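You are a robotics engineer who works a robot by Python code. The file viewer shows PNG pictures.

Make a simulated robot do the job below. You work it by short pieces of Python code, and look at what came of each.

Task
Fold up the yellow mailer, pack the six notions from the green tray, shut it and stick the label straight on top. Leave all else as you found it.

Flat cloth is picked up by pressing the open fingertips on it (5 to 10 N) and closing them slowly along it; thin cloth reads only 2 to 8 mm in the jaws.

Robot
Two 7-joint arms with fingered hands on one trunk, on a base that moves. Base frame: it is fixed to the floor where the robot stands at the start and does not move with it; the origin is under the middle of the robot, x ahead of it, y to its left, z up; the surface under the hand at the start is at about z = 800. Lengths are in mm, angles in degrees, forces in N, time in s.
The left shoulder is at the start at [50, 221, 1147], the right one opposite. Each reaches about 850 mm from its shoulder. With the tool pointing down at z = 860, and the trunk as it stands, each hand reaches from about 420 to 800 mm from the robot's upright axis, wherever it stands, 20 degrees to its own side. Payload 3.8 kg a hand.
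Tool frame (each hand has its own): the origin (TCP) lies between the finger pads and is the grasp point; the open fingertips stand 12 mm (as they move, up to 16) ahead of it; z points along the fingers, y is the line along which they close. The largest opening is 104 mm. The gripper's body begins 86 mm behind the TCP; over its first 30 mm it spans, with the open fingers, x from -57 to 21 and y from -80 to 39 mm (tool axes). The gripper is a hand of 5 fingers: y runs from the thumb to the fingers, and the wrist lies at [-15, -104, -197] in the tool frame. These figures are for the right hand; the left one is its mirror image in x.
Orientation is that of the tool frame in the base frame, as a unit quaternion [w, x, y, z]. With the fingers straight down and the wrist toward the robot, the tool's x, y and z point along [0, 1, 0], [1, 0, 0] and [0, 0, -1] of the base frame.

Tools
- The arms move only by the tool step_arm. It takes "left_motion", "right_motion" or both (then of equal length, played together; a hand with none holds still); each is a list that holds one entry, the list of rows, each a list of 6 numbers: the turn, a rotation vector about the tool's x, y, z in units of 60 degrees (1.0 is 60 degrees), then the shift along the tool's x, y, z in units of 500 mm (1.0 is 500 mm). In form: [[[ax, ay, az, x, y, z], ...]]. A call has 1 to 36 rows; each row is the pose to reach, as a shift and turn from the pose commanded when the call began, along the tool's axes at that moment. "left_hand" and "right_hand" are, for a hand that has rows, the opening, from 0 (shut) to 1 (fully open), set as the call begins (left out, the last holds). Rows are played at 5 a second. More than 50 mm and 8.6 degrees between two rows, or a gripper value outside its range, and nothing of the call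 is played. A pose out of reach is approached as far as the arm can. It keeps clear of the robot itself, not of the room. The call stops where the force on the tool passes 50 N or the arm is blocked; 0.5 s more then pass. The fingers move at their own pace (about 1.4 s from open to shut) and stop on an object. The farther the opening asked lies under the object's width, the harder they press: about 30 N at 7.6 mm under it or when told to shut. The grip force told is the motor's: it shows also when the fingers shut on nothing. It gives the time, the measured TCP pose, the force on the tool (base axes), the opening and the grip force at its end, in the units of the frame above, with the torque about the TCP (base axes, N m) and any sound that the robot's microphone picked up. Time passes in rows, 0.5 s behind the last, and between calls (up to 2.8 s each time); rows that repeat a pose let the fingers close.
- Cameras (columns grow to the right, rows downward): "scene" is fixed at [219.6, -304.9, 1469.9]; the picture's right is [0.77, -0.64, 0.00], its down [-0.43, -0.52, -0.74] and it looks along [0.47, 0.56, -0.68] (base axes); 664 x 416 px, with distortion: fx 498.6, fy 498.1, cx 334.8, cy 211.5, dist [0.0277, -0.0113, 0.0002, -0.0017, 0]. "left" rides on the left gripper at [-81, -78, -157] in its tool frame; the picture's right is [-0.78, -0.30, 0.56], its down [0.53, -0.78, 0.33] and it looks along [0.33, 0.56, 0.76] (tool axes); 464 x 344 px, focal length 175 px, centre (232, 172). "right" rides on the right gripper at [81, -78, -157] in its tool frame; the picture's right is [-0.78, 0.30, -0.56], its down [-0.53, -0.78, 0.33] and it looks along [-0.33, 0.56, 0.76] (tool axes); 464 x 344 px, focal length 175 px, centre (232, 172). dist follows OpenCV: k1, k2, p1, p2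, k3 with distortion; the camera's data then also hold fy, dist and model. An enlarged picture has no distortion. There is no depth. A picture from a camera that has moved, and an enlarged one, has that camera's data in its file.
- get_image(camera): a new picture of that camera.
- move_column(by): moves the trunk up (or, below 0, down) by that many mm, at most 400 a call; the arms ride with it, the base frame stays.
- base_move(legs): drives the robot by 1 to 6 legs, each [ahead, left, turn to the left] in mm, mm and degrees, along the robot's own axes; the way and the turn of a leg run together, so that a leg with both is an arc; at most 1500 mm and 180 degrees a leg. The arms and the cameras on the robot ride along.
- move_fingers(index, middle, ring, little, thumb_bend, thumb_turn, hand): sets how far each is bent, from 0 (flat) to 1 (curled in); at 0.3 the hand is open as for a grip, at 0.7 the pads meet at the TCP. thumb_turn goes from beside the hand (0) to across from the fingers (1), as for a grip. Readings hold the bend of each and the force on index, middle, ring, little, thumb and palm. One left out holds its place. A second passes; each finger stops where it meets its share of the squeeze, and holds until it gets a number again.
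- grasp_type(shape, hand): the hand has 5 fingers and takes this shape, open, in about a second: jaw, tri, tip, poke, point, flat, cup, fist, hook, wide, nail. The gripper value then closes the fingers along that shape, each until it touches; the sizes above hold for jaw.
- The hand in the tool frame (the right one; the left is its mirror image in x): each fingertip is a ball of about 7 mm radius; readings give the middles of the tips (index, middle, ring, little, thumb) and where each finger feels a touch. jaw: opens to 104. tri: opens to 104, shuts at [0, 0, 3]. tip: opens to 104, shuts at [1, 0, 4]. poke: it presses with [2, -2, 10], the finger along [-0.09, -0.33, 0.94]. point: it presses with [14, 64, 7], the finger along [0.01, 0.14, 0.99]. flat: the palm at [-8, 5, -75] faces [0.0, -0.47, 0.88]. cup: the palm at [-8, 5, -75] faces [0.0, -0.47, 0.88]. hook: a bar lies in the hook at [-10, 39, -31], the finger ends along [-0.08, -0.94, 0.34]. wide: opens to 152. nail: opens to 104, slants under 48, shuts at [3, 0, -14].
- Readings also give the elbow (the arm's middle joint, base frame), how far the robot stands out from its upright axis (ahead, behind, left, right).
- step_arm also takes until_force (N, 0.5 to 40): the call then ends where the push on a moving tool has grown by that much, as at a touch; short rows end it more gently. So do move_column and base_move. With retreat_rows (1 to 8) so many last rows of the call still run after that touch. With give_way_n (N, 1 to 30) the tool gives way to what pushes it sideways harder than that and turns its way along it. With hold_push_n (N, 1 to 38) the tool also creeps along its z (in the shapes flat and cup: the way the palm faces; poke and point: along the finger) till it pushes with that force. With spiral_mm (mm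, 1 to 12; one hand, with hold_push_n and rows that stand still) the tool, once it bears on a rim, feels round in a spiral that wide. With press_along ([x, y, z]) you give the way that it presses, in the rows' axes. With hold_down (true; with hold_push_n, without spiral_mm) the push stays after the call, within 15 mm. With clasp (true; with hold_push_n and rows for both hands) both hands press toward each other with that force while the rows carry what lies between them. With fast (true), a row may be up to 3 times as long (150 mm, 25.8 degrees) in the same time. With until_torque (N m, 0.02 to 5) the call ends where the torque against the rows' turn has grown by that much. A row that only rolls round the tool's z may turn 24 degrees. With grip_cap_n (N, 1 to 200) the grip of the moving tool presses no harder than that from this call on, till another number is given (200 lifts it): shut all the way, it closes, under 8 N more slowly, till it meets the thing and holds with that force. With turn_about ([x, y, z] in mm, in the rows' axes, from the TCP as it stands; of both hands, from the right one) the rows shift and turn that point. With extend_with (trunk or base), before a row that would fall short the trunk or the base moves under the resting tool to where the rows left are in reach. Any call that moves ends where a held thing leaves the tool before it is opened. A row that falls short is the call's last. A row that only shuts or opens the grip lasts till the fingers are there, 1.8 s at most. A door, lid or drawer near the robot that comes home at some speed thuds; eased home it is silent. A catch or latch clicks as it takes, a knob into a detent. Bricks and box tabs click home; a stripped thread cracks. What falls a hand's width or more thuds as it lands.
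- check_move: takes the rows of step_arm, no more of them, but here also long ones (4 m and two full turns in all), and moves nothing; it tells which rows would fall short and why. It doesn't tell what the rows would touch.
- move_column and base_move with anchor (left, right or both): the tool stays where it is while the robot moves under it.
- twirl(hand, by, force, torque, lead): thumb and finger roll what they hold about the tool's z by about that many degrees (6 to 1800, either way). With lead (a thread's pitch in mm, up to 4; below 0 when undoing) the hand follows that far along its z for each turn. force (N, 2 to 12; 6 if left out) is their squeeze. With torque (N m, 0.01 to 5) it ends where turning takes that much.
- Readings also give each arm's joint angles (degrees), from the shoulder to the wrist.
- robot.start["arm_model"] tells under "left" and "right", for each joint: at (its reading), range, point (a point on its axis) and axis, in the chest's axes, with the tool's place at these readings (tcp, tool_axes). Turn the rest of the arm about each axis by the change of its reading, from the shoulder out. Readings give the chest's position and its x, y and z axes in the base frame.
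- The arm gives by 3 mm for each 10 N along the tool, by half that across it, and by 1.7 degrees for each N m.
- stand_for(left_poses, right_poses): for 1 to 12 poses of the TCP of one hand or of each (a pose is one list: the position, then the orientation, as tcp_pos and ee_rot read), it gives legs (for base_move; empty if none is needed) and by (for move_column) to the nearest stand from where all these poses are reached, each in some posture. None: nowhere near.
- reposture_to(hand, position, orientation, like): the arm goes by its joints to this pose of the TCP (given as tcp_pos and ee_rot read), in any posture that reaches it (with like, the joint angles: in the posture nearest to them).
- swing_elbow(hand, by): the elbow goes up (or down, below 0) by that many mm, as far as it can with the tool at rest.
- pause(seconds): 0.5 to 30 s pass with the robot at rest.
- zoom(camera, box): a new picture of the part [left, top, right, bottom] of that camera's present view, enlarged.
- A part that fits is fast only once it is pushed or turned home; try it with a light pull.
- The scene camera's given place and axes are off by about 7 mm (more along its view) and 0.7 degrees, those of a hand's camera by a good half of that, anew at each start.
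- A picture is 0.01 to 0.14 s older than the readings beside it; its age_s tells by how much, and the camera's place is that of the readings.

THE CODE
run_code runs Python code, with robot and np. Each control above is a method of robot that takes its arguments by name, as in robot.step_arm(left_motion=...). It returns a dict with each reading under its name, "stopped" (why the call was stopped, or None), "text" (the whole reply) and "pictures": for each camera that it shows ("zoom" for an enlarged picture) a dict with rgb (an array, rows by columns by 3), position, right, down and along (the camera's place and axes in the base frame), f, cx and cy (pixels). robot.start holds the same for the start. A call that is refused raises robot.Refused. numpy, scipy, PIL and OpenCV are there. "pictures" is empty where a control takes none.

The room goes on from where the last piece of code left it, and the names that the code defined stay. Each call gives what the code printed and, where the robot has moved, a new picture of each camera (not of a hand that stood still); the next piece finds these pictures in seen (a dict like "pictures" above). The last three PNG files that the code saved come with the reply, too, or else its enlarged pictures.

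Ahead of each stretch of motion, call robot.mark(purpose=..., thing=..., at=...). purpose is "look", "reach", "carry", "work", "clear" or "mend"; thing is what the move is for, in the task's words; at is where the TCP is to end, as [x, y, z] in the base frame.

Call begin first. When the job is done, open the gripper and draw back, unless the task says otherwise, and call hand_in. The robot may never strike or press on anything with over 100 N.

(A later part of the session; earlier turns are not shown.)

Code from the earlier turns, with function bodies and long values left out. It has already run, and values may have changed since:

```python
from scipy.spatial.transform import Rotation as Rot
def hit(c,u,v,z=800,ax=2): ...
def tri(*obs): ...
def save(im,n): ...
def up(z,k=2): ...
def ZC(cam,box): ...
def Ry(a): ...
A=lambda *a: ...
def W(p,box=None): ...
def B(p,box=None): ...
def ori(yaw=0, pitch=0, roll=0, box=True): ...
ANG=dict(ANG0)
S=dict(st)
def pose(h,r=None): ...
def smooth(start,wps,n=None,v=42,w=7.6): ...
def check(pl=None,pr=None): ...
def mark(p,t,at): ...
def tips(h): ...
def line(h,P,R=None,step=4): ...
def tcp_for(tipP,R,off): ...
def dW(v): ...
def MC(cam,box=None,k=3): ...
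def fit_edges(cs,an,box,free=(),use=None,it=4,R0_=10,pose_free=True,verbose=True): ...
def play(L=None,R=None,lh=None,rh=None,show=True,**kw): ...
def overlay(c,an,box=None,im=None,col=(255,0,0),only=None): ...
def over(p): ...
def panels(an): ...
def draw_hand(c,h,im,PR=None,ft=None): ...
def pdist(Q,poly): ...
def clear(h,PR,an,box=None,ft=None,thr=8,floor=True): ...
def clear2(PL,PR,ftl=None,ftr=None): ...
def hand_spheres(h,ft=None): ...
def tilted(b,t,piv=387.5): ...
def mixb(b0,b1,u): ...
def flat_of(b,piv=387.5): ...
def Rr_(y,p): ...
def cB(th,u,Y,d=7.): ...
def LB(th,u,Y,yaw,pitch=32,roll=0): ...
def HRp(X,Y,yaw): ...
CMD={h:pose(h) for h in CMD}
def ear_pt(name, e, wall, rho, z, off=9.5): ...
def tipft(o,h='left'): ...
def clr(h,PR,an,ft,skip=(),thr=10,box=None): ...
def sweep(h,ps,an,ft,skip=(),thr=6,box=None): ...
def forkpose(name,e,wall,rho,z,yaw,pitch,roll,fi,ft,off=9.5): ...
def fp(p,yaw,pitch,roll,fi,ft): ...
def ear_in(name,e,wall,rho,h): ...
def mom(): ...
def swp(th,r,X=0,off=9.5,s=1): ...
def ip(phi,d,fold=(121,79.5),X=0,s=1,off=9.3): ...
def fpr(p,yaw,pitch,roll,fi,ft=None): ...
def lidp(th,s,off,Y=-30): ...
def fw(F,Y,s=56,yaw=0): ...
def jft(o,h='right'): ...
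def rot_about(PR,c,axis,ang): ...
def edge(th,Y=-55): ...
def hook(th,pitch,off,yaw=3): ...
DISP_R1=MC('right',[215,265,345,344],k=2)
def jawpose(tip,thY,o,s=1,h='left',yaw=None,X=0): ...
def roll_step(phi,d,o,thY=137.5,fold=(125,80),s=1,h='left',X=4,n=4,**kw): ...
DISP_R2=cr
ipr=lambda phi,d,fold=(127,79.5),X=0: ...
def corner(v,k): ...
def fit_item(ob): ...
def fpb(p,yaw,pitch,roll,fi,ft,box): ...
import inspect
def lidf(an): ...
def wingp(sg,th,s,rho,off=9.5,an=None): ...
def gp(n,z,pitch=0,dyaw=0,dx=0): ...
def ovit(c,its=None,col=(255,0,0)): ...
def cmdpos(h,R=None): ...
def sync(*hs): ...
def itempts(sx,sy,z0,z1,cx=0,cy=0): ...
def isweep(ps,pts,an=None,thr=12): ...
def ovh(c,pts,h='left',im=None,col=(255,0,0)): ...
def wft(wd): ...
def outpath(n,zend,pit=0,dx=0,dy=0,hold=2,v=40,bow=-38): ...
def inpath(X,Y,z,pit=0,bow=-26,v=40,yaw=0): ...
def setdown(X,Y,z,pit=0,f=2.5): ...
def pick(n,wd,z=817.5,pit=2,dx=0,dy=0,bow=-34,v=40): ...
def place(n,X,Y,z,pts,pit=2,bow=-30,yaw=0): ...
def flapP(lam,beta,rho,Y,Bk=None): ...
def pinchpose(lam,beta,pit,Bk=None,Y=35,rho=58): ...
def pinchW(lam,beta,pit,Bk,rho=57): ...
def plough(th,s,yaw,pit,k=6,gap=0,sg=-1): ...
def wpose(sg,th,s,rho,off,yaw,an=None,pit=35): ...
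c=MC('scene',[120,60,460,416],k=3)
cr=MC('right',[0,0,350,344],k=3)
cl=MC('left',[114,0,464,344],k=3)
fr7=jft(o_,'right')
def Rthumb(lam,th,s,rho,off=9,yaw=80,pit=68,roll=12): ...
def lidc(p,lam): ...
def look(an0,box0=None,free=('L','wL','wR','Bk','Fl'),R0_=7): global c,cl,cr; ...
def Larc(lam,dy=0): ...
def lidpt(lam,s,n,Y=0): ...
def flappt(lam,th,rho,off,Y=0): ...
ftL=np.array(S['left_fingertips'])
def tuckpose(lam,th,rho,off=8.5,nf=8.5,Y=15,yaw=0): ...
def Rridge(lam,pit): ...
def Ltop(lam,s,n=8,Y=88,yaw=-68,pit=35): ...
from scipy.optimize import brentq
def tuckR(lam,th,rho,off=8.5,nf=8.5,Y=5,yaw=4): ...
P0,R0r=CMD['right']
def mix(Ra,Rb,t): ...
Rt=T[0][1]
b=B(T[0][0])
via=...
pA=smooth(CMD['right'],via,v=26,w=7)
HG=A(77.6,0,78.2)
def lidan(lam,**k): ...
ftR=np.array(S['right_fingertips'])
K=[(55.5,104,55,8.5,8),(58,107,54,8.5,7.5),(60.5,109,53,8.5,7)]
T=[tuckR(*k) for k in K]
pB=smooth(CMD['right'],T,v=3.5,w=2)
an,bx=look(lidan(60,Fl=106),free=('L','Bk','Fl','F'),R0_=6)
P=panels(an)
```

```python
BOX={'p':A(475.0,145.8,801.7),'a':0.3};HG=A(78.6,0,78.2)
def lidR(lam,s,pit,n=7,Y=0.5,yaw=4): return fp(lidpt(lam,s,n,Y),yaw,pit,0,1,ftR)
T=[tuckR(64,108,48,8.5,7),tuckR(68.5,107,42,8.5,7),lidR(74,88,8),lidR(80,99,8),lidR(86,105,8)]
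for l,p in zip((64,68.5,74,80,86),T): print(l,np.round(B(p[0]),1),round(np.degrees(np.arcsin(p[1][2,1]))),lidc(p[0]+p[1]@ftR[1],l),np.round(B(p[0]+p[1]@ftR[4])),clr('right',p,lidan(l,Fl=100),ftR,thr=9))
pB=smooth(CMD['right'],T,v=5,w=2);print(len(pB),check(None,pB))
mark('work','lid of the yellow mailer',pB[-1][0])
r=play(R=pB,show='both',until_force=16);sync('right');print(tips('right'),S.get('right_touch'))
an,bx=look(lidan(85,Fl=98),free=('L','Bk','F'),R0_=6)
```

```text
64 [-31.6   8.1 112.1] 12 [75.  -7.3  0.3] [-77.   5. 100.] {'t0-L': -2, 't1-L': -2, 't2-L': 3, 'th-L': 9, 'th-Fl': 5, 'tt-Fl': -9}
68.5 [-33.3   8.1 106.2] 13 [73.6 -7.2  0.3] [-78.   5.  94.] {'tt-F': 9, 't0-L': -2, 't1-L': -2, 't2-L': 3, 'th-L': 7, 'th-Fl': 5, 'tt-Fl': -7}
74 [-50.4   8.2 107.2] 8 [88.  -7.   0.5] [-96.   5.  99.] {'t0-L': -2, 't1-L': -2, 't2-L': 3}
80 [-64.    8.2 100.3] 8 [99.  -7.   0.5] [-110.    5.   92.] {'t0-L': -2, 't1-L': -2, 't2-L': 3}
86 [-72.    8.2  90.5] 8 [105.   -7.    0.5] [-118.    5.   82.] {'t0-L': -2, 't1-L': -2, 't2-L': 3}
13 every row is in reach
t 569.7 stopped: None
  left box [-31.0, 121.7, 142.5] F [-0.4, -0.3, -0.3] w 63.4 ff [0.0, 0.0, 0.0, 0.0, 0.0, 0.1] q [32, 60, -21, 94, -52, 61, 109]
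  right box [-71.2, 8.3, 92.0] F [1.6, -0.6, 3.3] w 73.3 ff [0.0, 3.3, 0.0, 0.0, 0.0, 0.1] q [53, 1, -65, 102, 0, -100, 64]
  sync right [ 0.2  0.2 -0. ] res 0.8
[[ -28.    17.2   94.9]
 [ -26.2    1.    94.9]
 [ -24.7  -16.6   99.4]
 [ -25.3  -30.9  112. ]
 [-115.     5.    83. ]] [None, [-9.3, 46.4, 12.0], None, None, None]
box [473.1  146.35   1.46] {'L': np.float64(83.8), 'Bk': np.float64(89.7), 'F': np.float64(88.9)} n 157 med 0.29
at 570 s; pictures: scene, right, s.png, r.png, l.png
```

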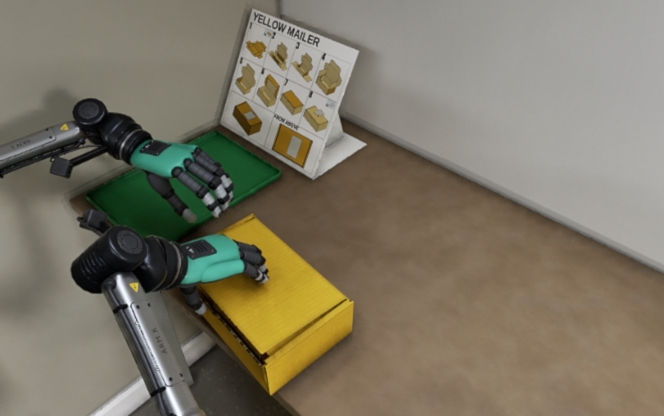

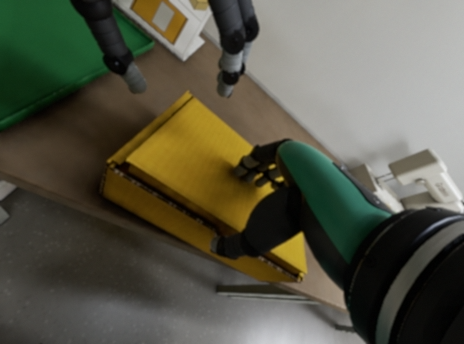

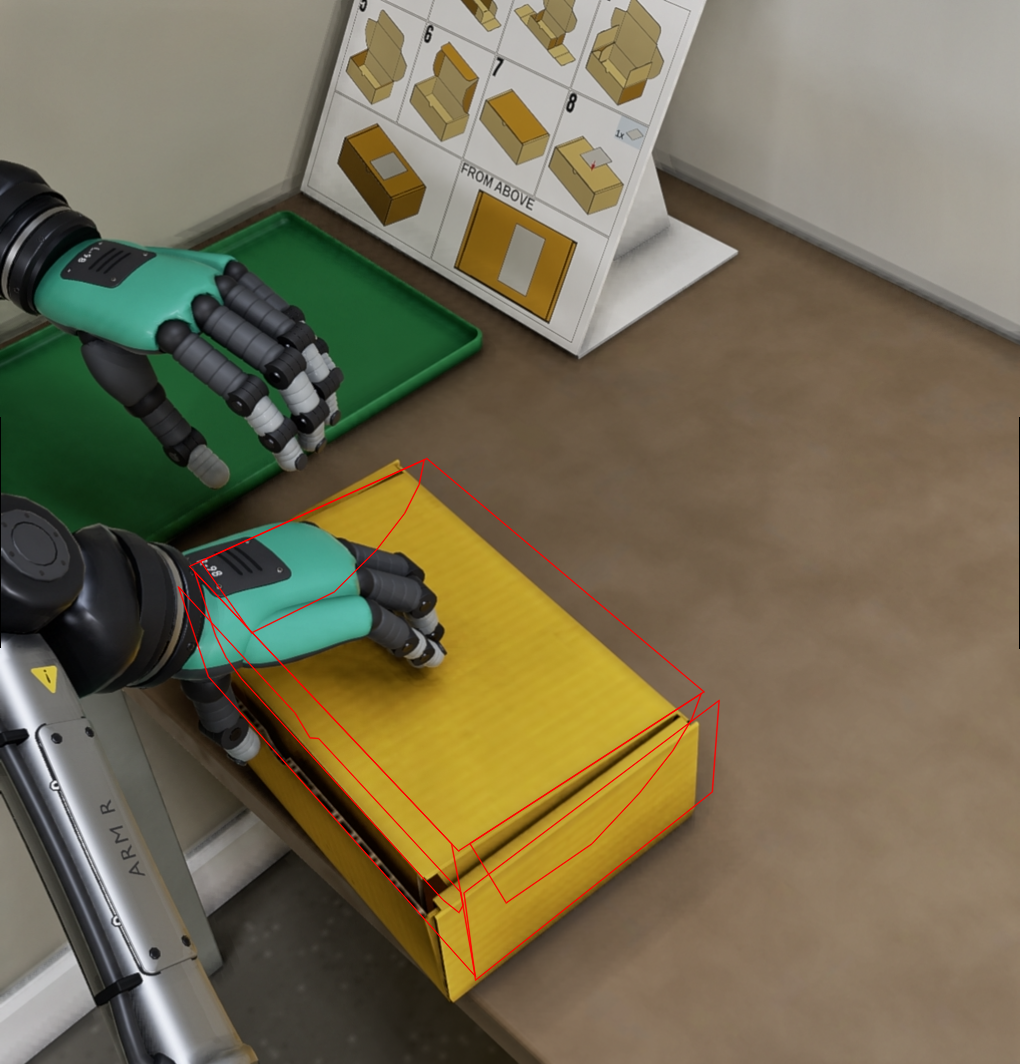

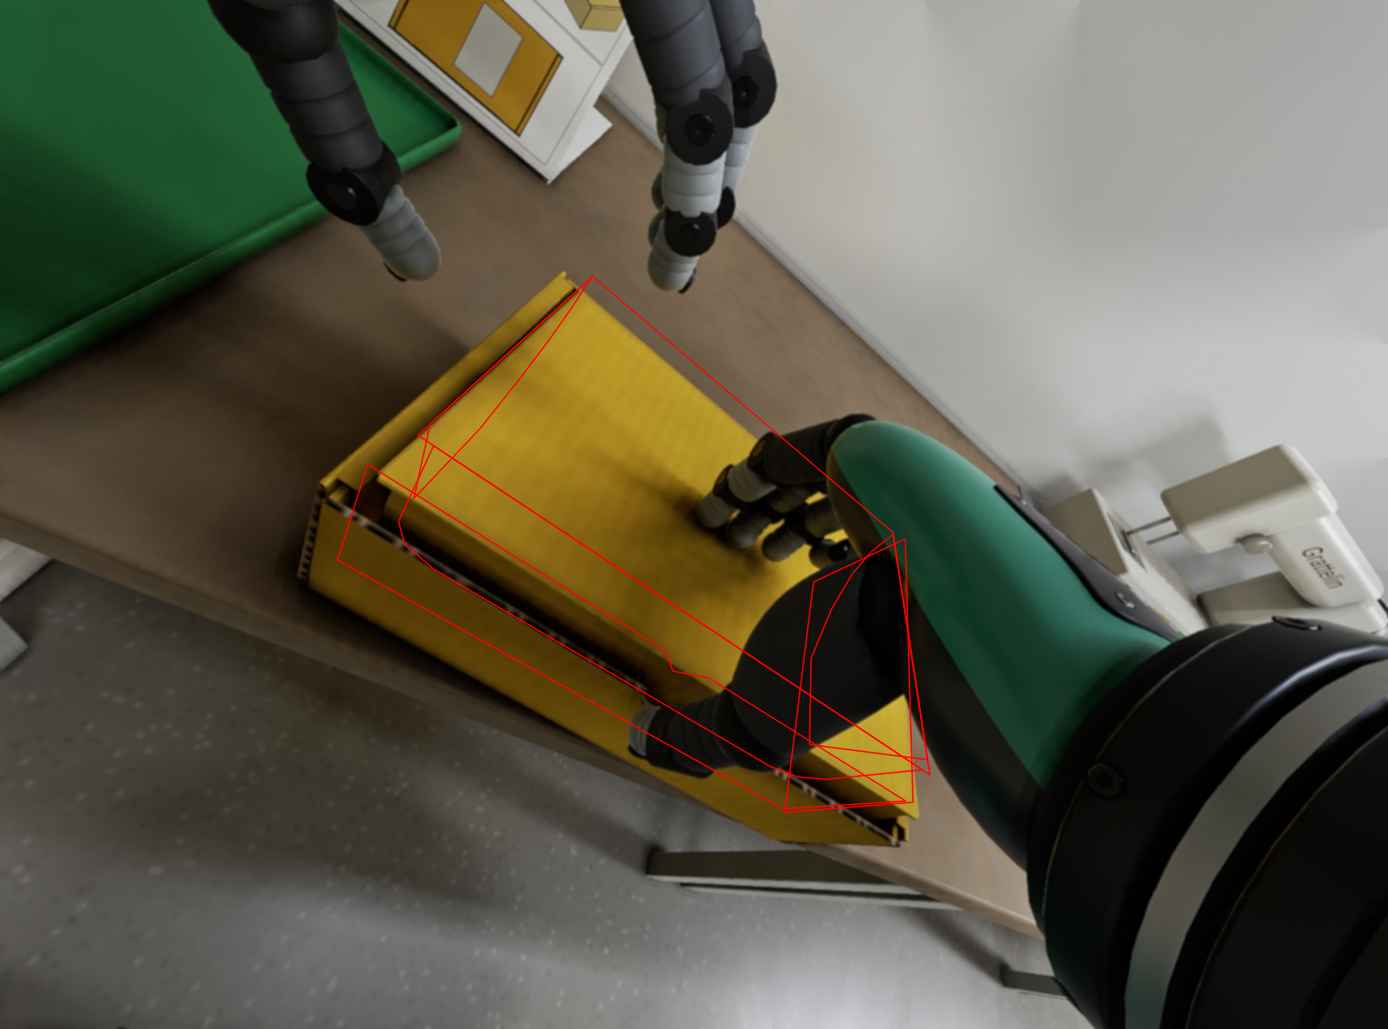

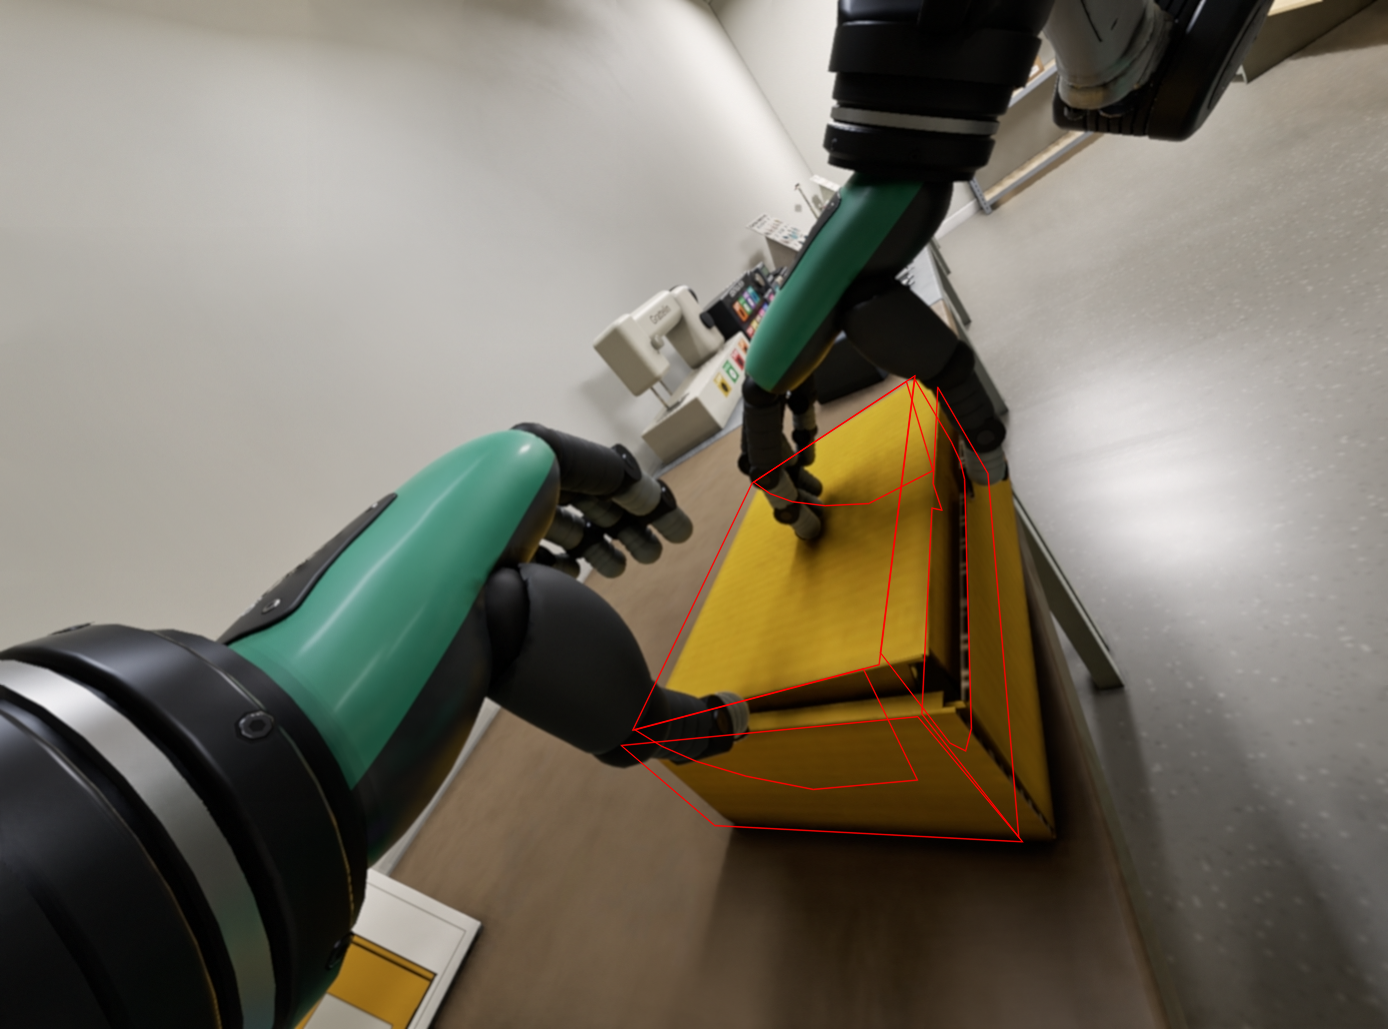

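```python
an,bx=fit_edges([c,cr,cl],lidan(84,Fl=98,F=87),{'p':A(457,145.8,801.7),'a':0.3},free=('L','Bk','F'),use=('F','L','sL','sR'),R0_=8)
save(overlay(c,an,bx,only=('L','F','sR','sL')),'s.png')
print(np.round(W([-80,-128,0],bx),1),391.5-0.118*18,np.round(B(pose('right')[0],bx),1))
```

```text
box [457.   147.05   0.85] {'L': np.float64(91.2), 'Bk': np.float64(90.0), 'F': np.float64(86.8)} n 331 med 0.32
[378.9  17.9 801.7] 389.376 [-53.1   7.4  92. ]
at 570 s; pictures: s.png
```

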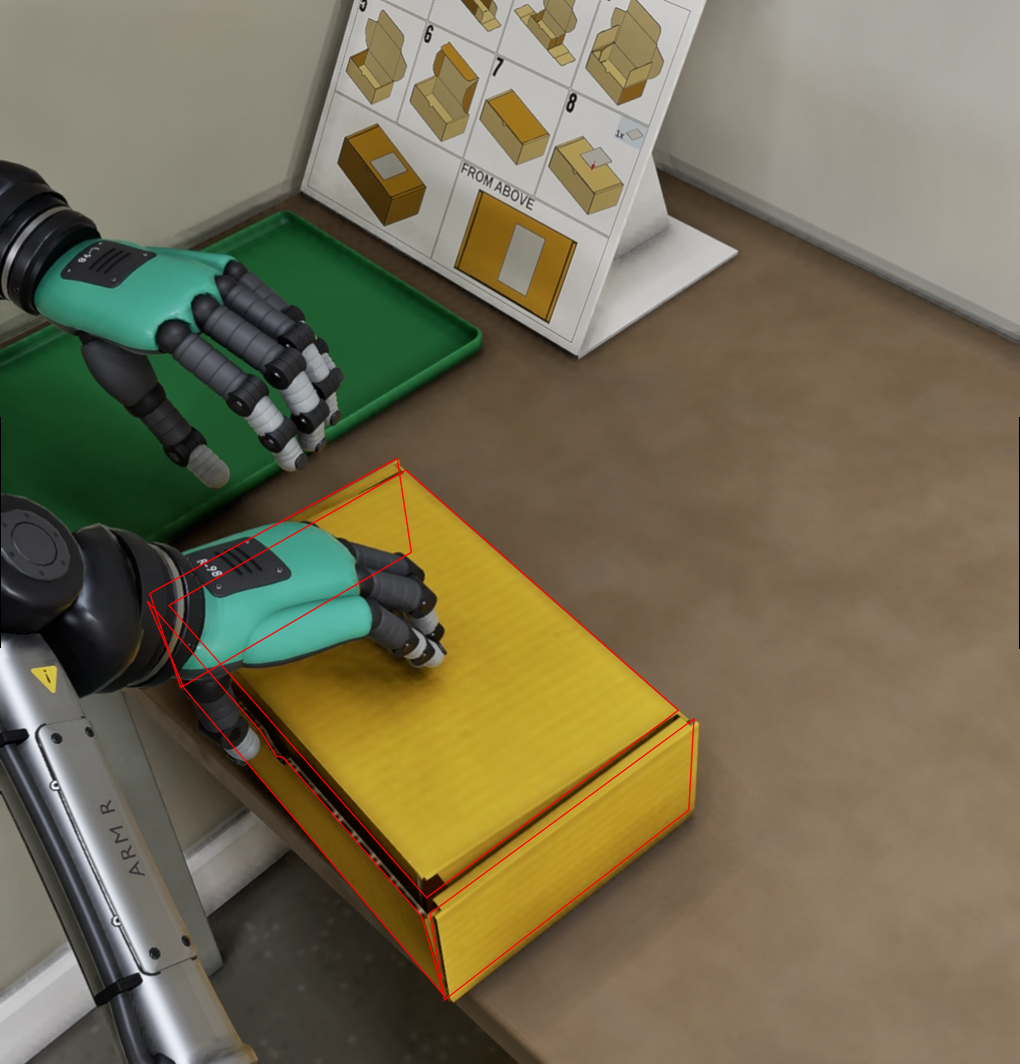

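```python
P0,R0r=CMD['right']
pB=smooth(CMD['right'],[(P0+A(16,0,-4),R0r),(P0+A(32,0,-8.5),R0r)],n=7)
mark('work','lid of the yellow mailer',P0+A(32,0,-12))
r=play(R=pB,until_force=14);sync('right');print(tips('right')[:2])
if not r['stopped']:
    r=play(R=line('right',CMD['right'][0]+A(0,0,-16),step=2),until_force=10);sync('right');print(tips('right')[:2],S.get('right_touch'))
an,bx=look(lidan(91,Fl=90,F=87),{'p':A(488,146,801.7),'a':0.8},free=('L','Bk','F'),R0_=8)
```

```text
t 571.7 stopped: None
  right box [-40.0, 8.4, 83.7] F [-2.0, 1.0, 4.1] w 75.5 ff [0.0, 5.2, 0.1, 0.0, 2.4, 0.0] q [54, 0, -63, 97, 1, -96, 62]
  sync right [ 0.2  0.2 -0.2] res 0.8
[[ 3.2 17.5 86.6]
 [ 7.3  1.1 86.7]]
t 573.2 stopped: stopped in row 5 (right hand): the force on the tool changed by as much as was asked; the commanded pose now lies on the row's line, as far along as the tool got
  right box [-40.3, 9.0, 83.3] F [-1.6, 0.1, 3.3] w 71.2 ff [0.1, 2.6, 0.1, 0.0, 3.0, 0.1] q [54, 0, -63, 97, 1, -95, 62]
   right off last row by [-0.3  0.6 16.4] 0.7
  sync right [ 0.4 -0.5  0.1] res 0.7
[[ 2.8 18.1 86.4]
 [ 1.1 -0.  85.3]] [None, [-10.7, 40.9, 12.0], None, None, [-0.7, -41.2, 7.2]]
box [478.87 148.5   -1.42] {'L': np.float64(90.0), 'Bk': np.float64(91.1), 'F': np.float64(90.3)} n 480 med 0.4
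at 573 s; pictures: scene, right, s.png, r.png, l.png
```

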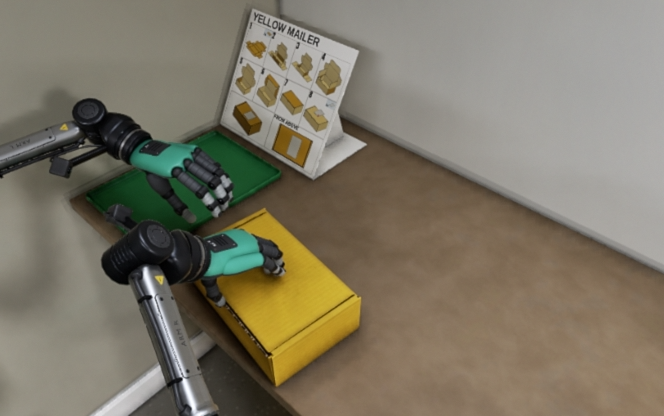

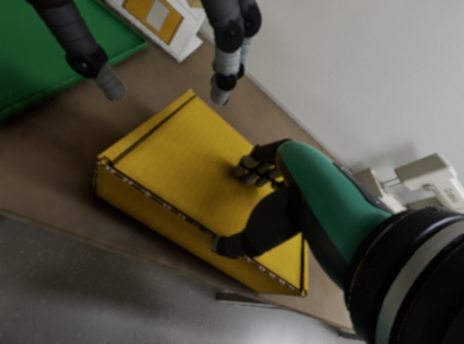

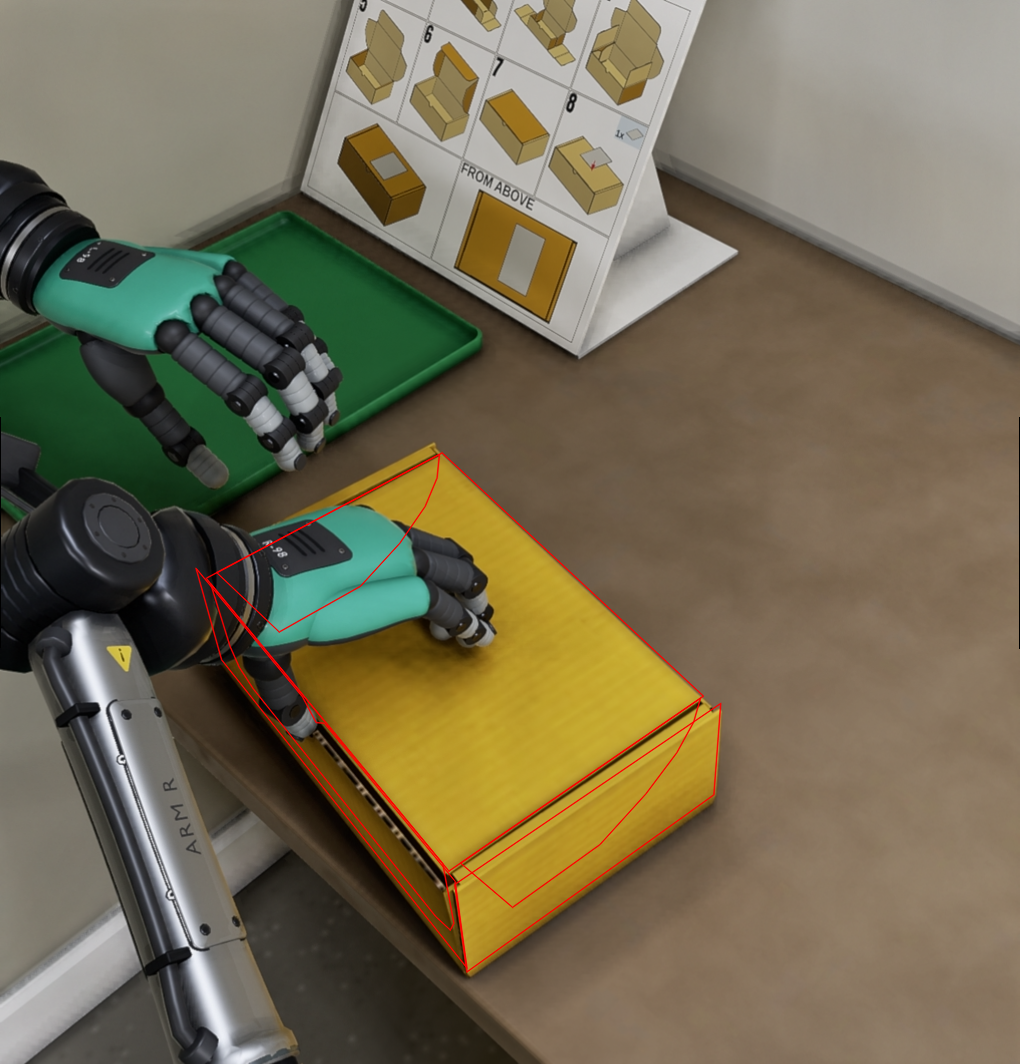

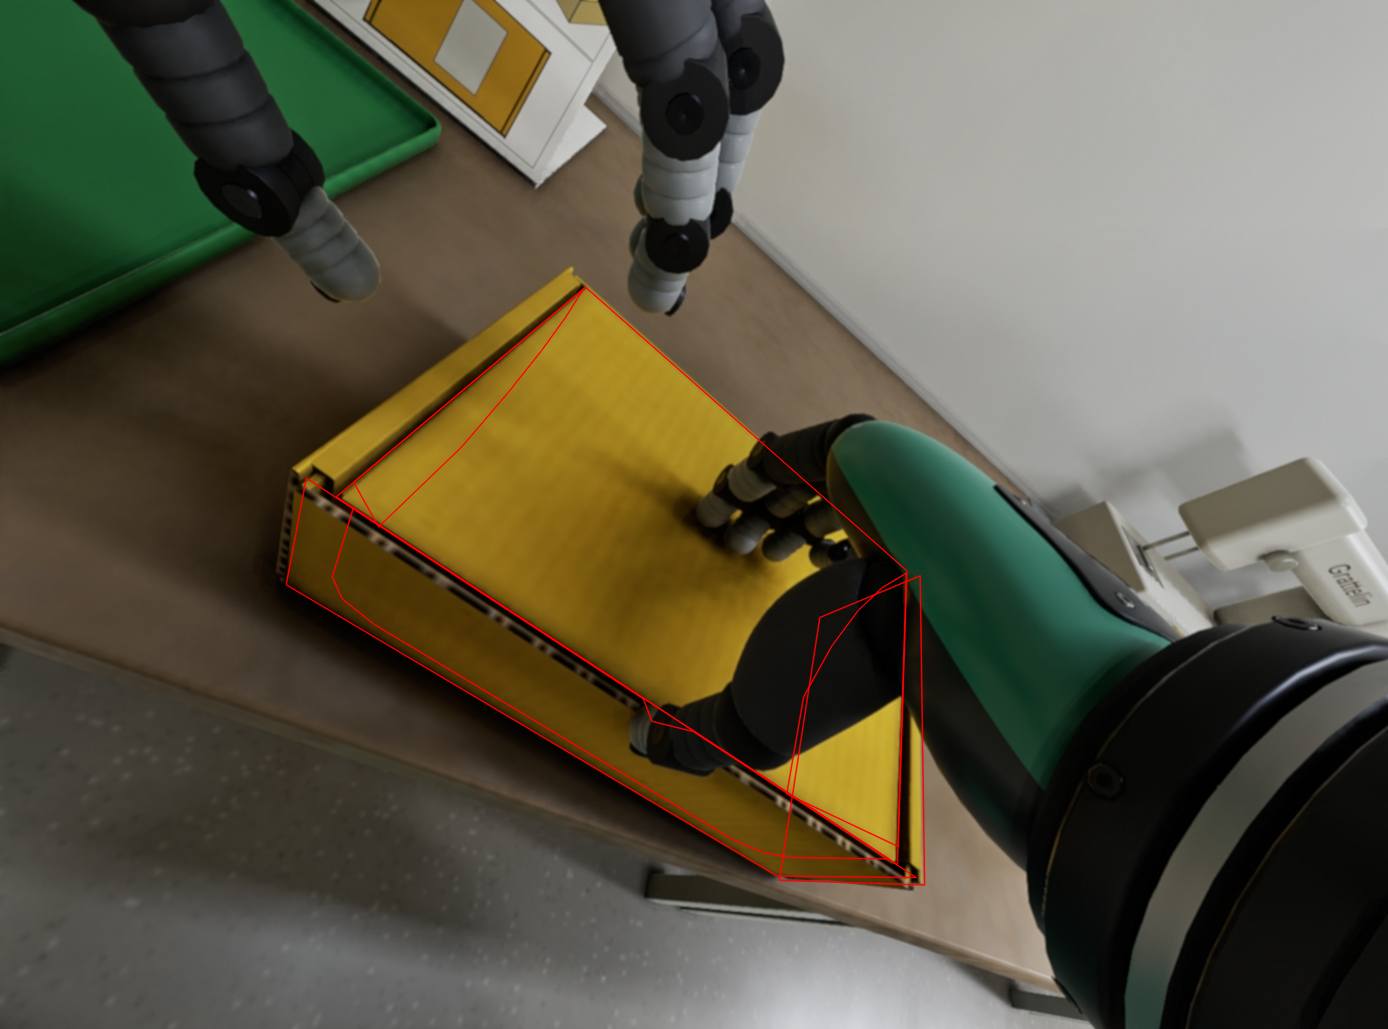

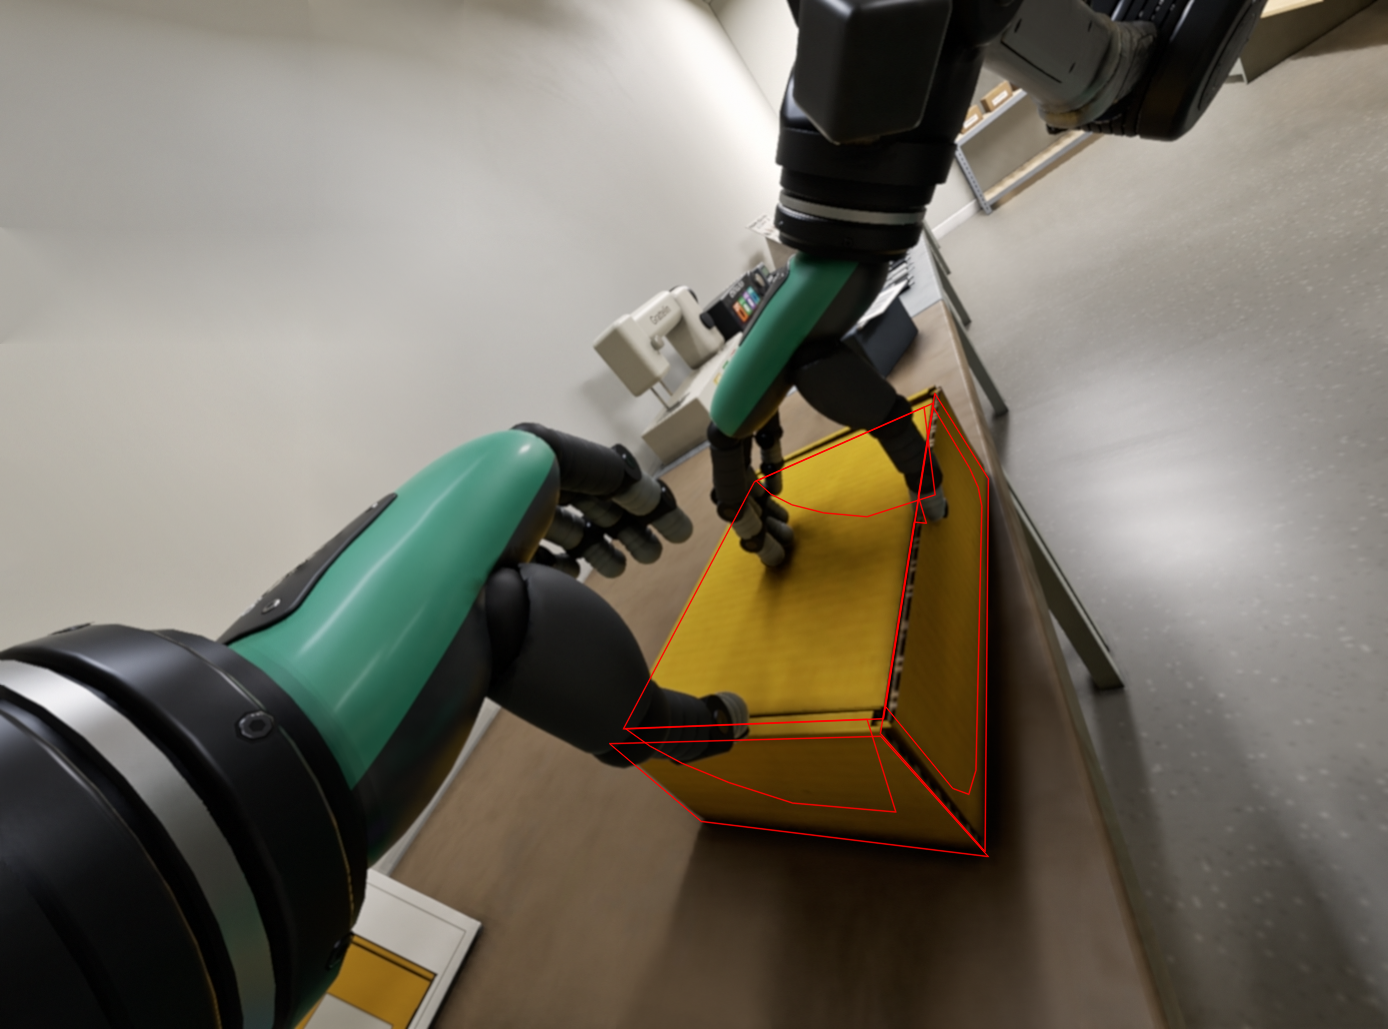

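```python
BOX={'p':bx['p'],'a':bx['a']};ANG.update(an)
save(DISP_R1['rgb'],'d1.png');save(DISP_R2['rgb'],'d2.png');print(DISP_R1['position'],DISP_R2['position'],DISP_R1['rgb'].shape)
DL=ZC('left',[270,85,320,135]);save(up(DL,2),'d3.png');print(DL['position'])
```

```text
[ 408.19351684   75.35934649 1174.97195395] [ 380.34959562 -216.6475937  1053.06258951] (344, 464, 3)
[ 304.61062458  379.05869847 1029.18589175]
at 573 s; pictures: d1.png, d2.png, d3.png
```

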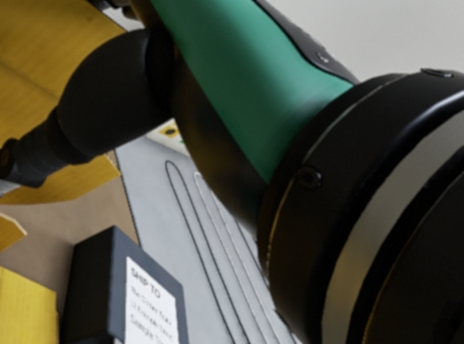

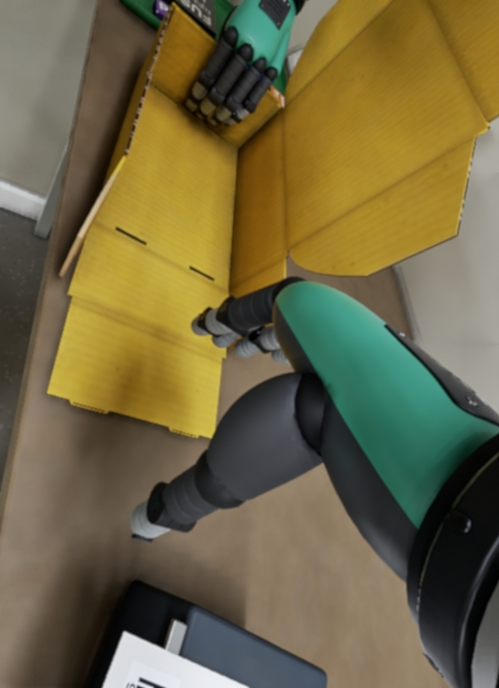

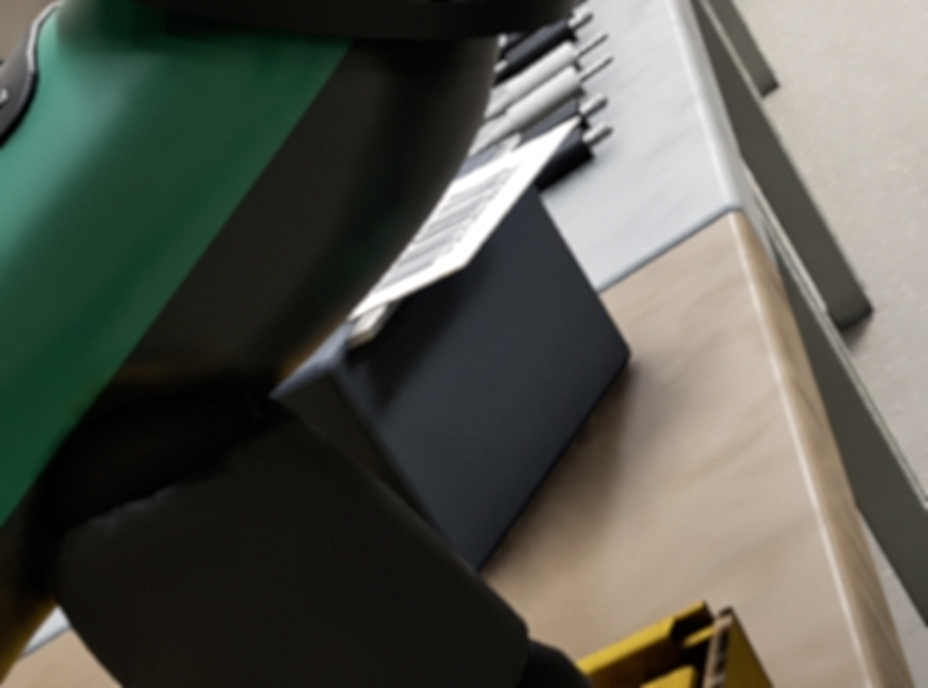

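```python
a=tri(DISP_R2,(123,631),DL,(465/2,268/2)) if len(inspect.signature(tri).parameters)==4 else None
print(a)
```

```text
None
at 573 s; pictures: none, as the robot has not moved
```

```python
FLc,e=tri((DISP_R2,123,631),(DL,465/2,268/2));print(FLc,e)
z=FLc[2]
print('front right',hit(DL,578/2,118/2,z),'back left',hit(DISP_R1,127,257,z),'back right',hit(DISP_R1,175,297,z))
print('disp front bottom',hit(DL,477/2,572/2,800),hit(DL,628/2,355/2,800))
print('peel',hit(DISP_R2,172,620,z),hit(DISP_R2,186,624,z),hit(DISP_R2,250,686,z))
```

```text
[ 470.66495429 -261.87357749  876.123982  ] [2.2, 2.2]
front right [ 450.83009347 -342.68304893  876.123982  ] back left [ 578.65526262 -296.18920359  876.123982  ] back right [ 556.40712814 -369.95316553  876.123982  ]
disp front bottom [ 513.98847532 -274.96433844  800.        ] [ 479.10020613 -382.73511544  800.        ]
peel [ 493.40639611 -258.65612201  876.123982  ] [ 501.69535798 -260.43839852  876.123982  ] [ 543.86200985 -286.92027428  876.123982  ]
at 573 s; pictures: none, as the robot has not moved
```

```python
sync('right');P0,R0r=CMD['right']
V=(A(412,-292,955),ori(-16,38,box=False))
GL=(A(472,-305,876),ori(-16,84,box=False))
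wp=[(P0+A(-7,0,12),R0r),(P0+A(-14,-25,45),ori(2,11,box=False)),(A(412,-110,950),ori(-8,25,box=False)),V]
pr=smooth(CMD['right'],wp,v=40)
nxt=smooth(V,[(A(405,-287,895),ori(-16,72,box=False)),(A(430,-293,877),GL[1]),GL])
print(len(pr),check(None,pr+nxt),sweep('right',pr[1:],lidan(91,Fl=90),ftR,thr=12))
mark('reach','label',V[0])
r=play(R=pr);sync('right')
an,bx=look(lidan(91,Fl=90,F=88),free=('L','Bk','F'),R0_=6)
DR3=MC('right',[120,120,300,300],k=6);save(DR3['rgb'],'r.png')
```

```text
sync right [0. 0. 0.] res 0.7
14 right hand would fall short: row 10, 11, 12, 13, 14, 15, 16, 17, 18, 19 (row 10: joint 4 at its end (1 is at the shoulder); short by 25.0 mm and 2.0 degrees; another posture of the arm reaches the last pose; with extend_with the robot looks for a place from which the rows are in reach) {}
t 575.7 stopped: None
  | right hand out of reach, approached as far as the arm can: row 10 (row 10: joint 4 at its end (1 is at the shoulder); short by 27.0 mm and 2.0 degrees)
  right box [-59.6, -291.3, 147.7] F [0.3, -1.2, 0.1] w 73.8 ff [0.0, 0.0, 0.0, 0.0, 0.1, 0.0] q [34, 53, -44, 144, -3, -93, 70]
   right off last row by [ -3.6 150.8  -5.6] 13.0
  sync right [1.9 0.2 2.4] res 1.4
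box [478.8  144.79  -1.65] {'L': np.float64(84.1), 'Bk': np.float64(94.4), 'F': np.float64(89.1)} n 489 med 0.26
at 576 s; pictures: scene, right, s.png, l.png, r.png
```

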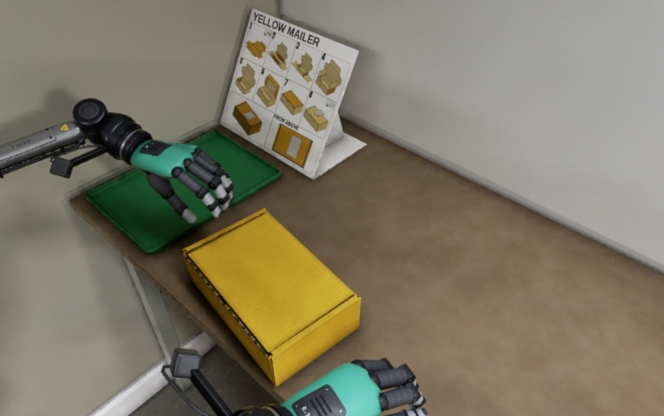

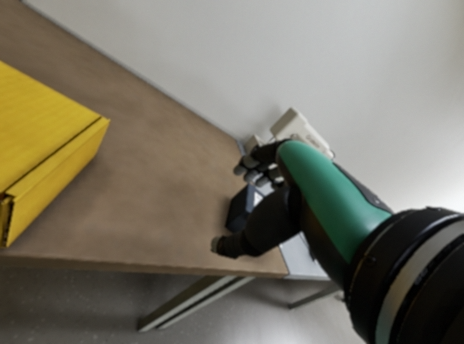

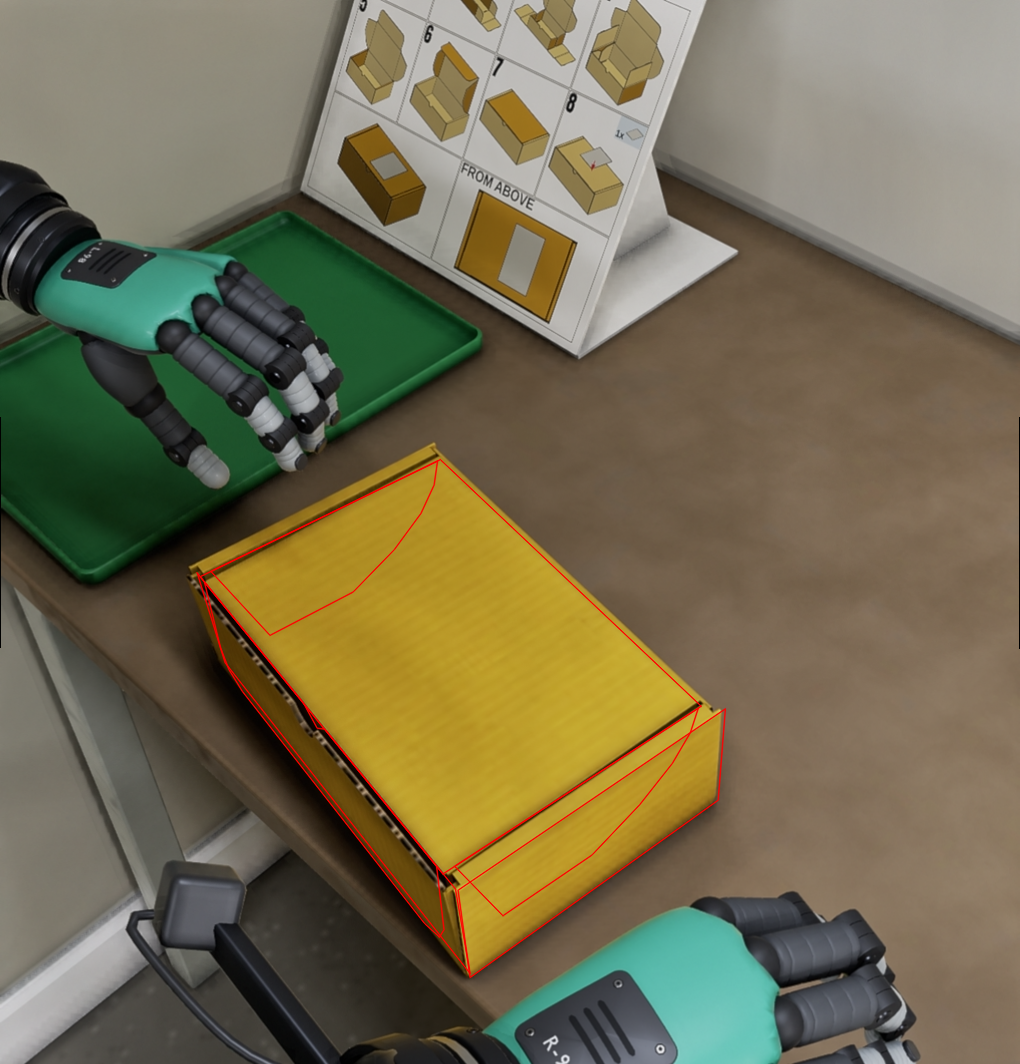

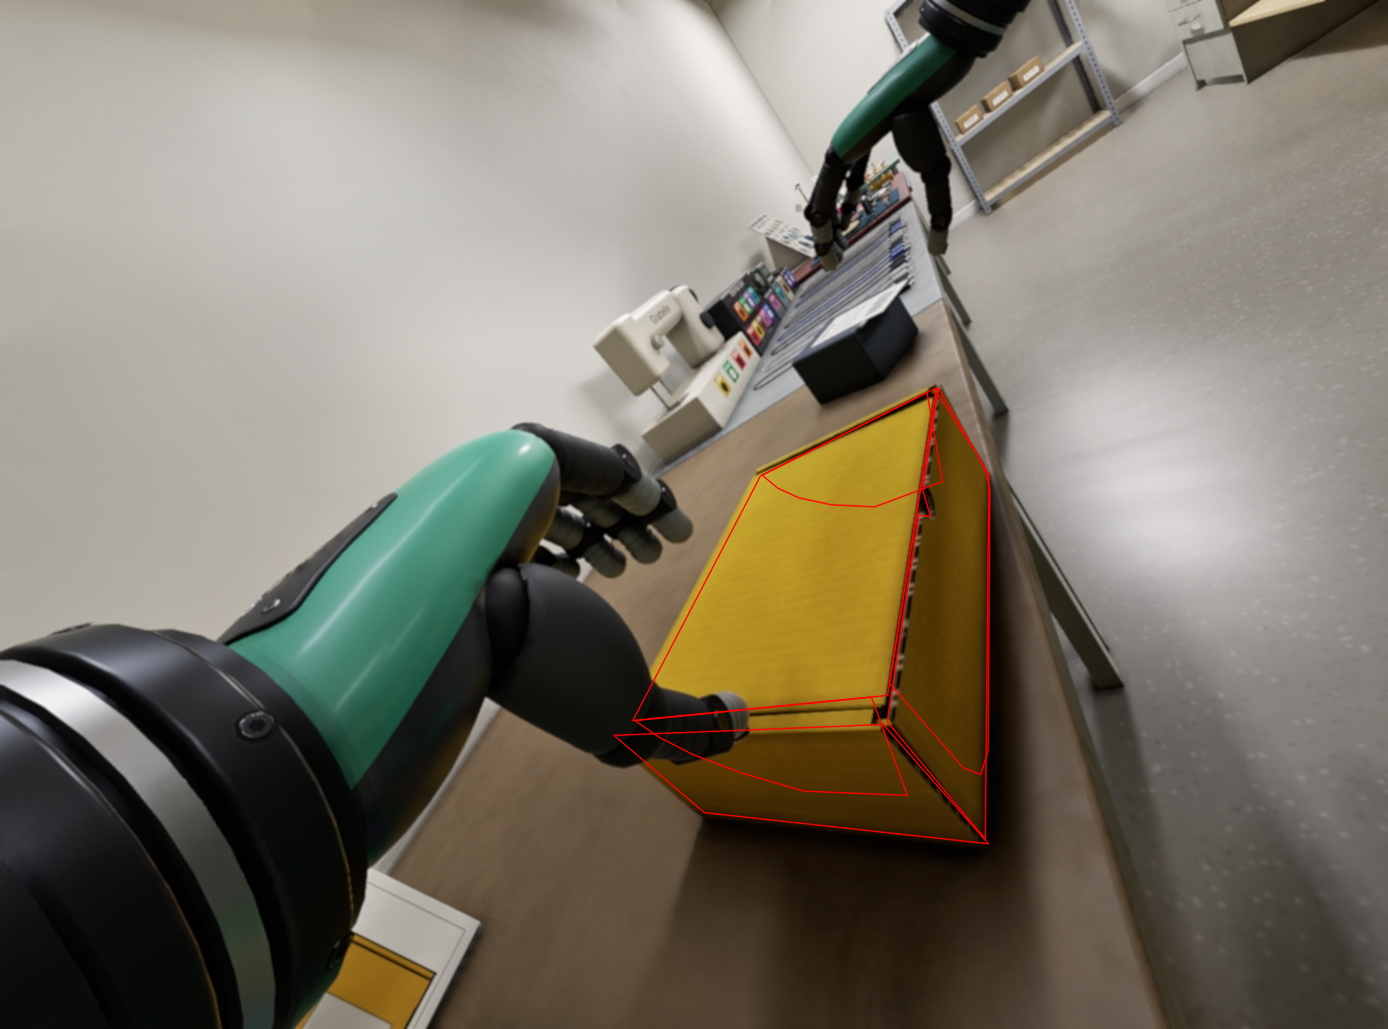

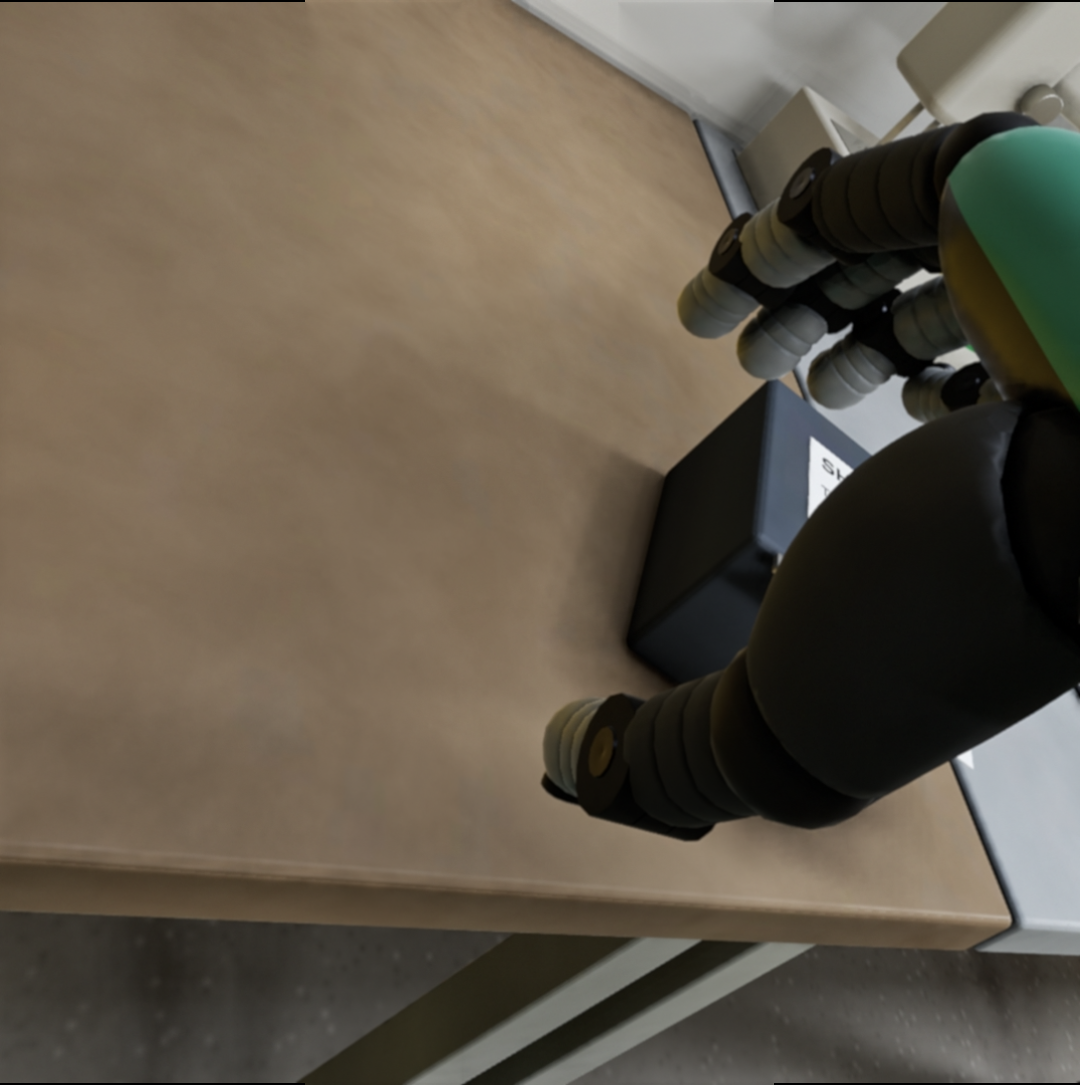

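```python
print(CMD['right'][0],np.round(pose('right')[0],1),S['right_elbow'])
GL=(A(472,-305,876),ori(-16,84,box=False));PRE=(GL[0]-A(np.cos(np.radians(-16)),np.sin(np.radians(-16)),0)*36,GL[1])
for V in[(A(450,-297,935),ori(-16,55,box=False)),(A(470,-303,950),ori(-16,48,box=False)),(A(440,-300,925),ori(-10,58,box=False))]:
    p1=smooth(CMD['right'],[(A(445,-205,945),ori(-10,40,box=False)),V],v=36)
    p2=smooth(V,[(A(425,-292,895),ori(-16,76,box=False)),PRE,GL],v=20)
    print(len(p1),len(p2),check(None,p1+p2)[:400])
```

```text
[ 413.97775627 -141.01745932  951.79773306] [ 412.1 -141.2  949.4] [116.7, -420.8, 990.2]
6 7 every row is in reach
6 8 every row is in reach
6 7 every row is in reach
at 576 s; pictures: scene
```

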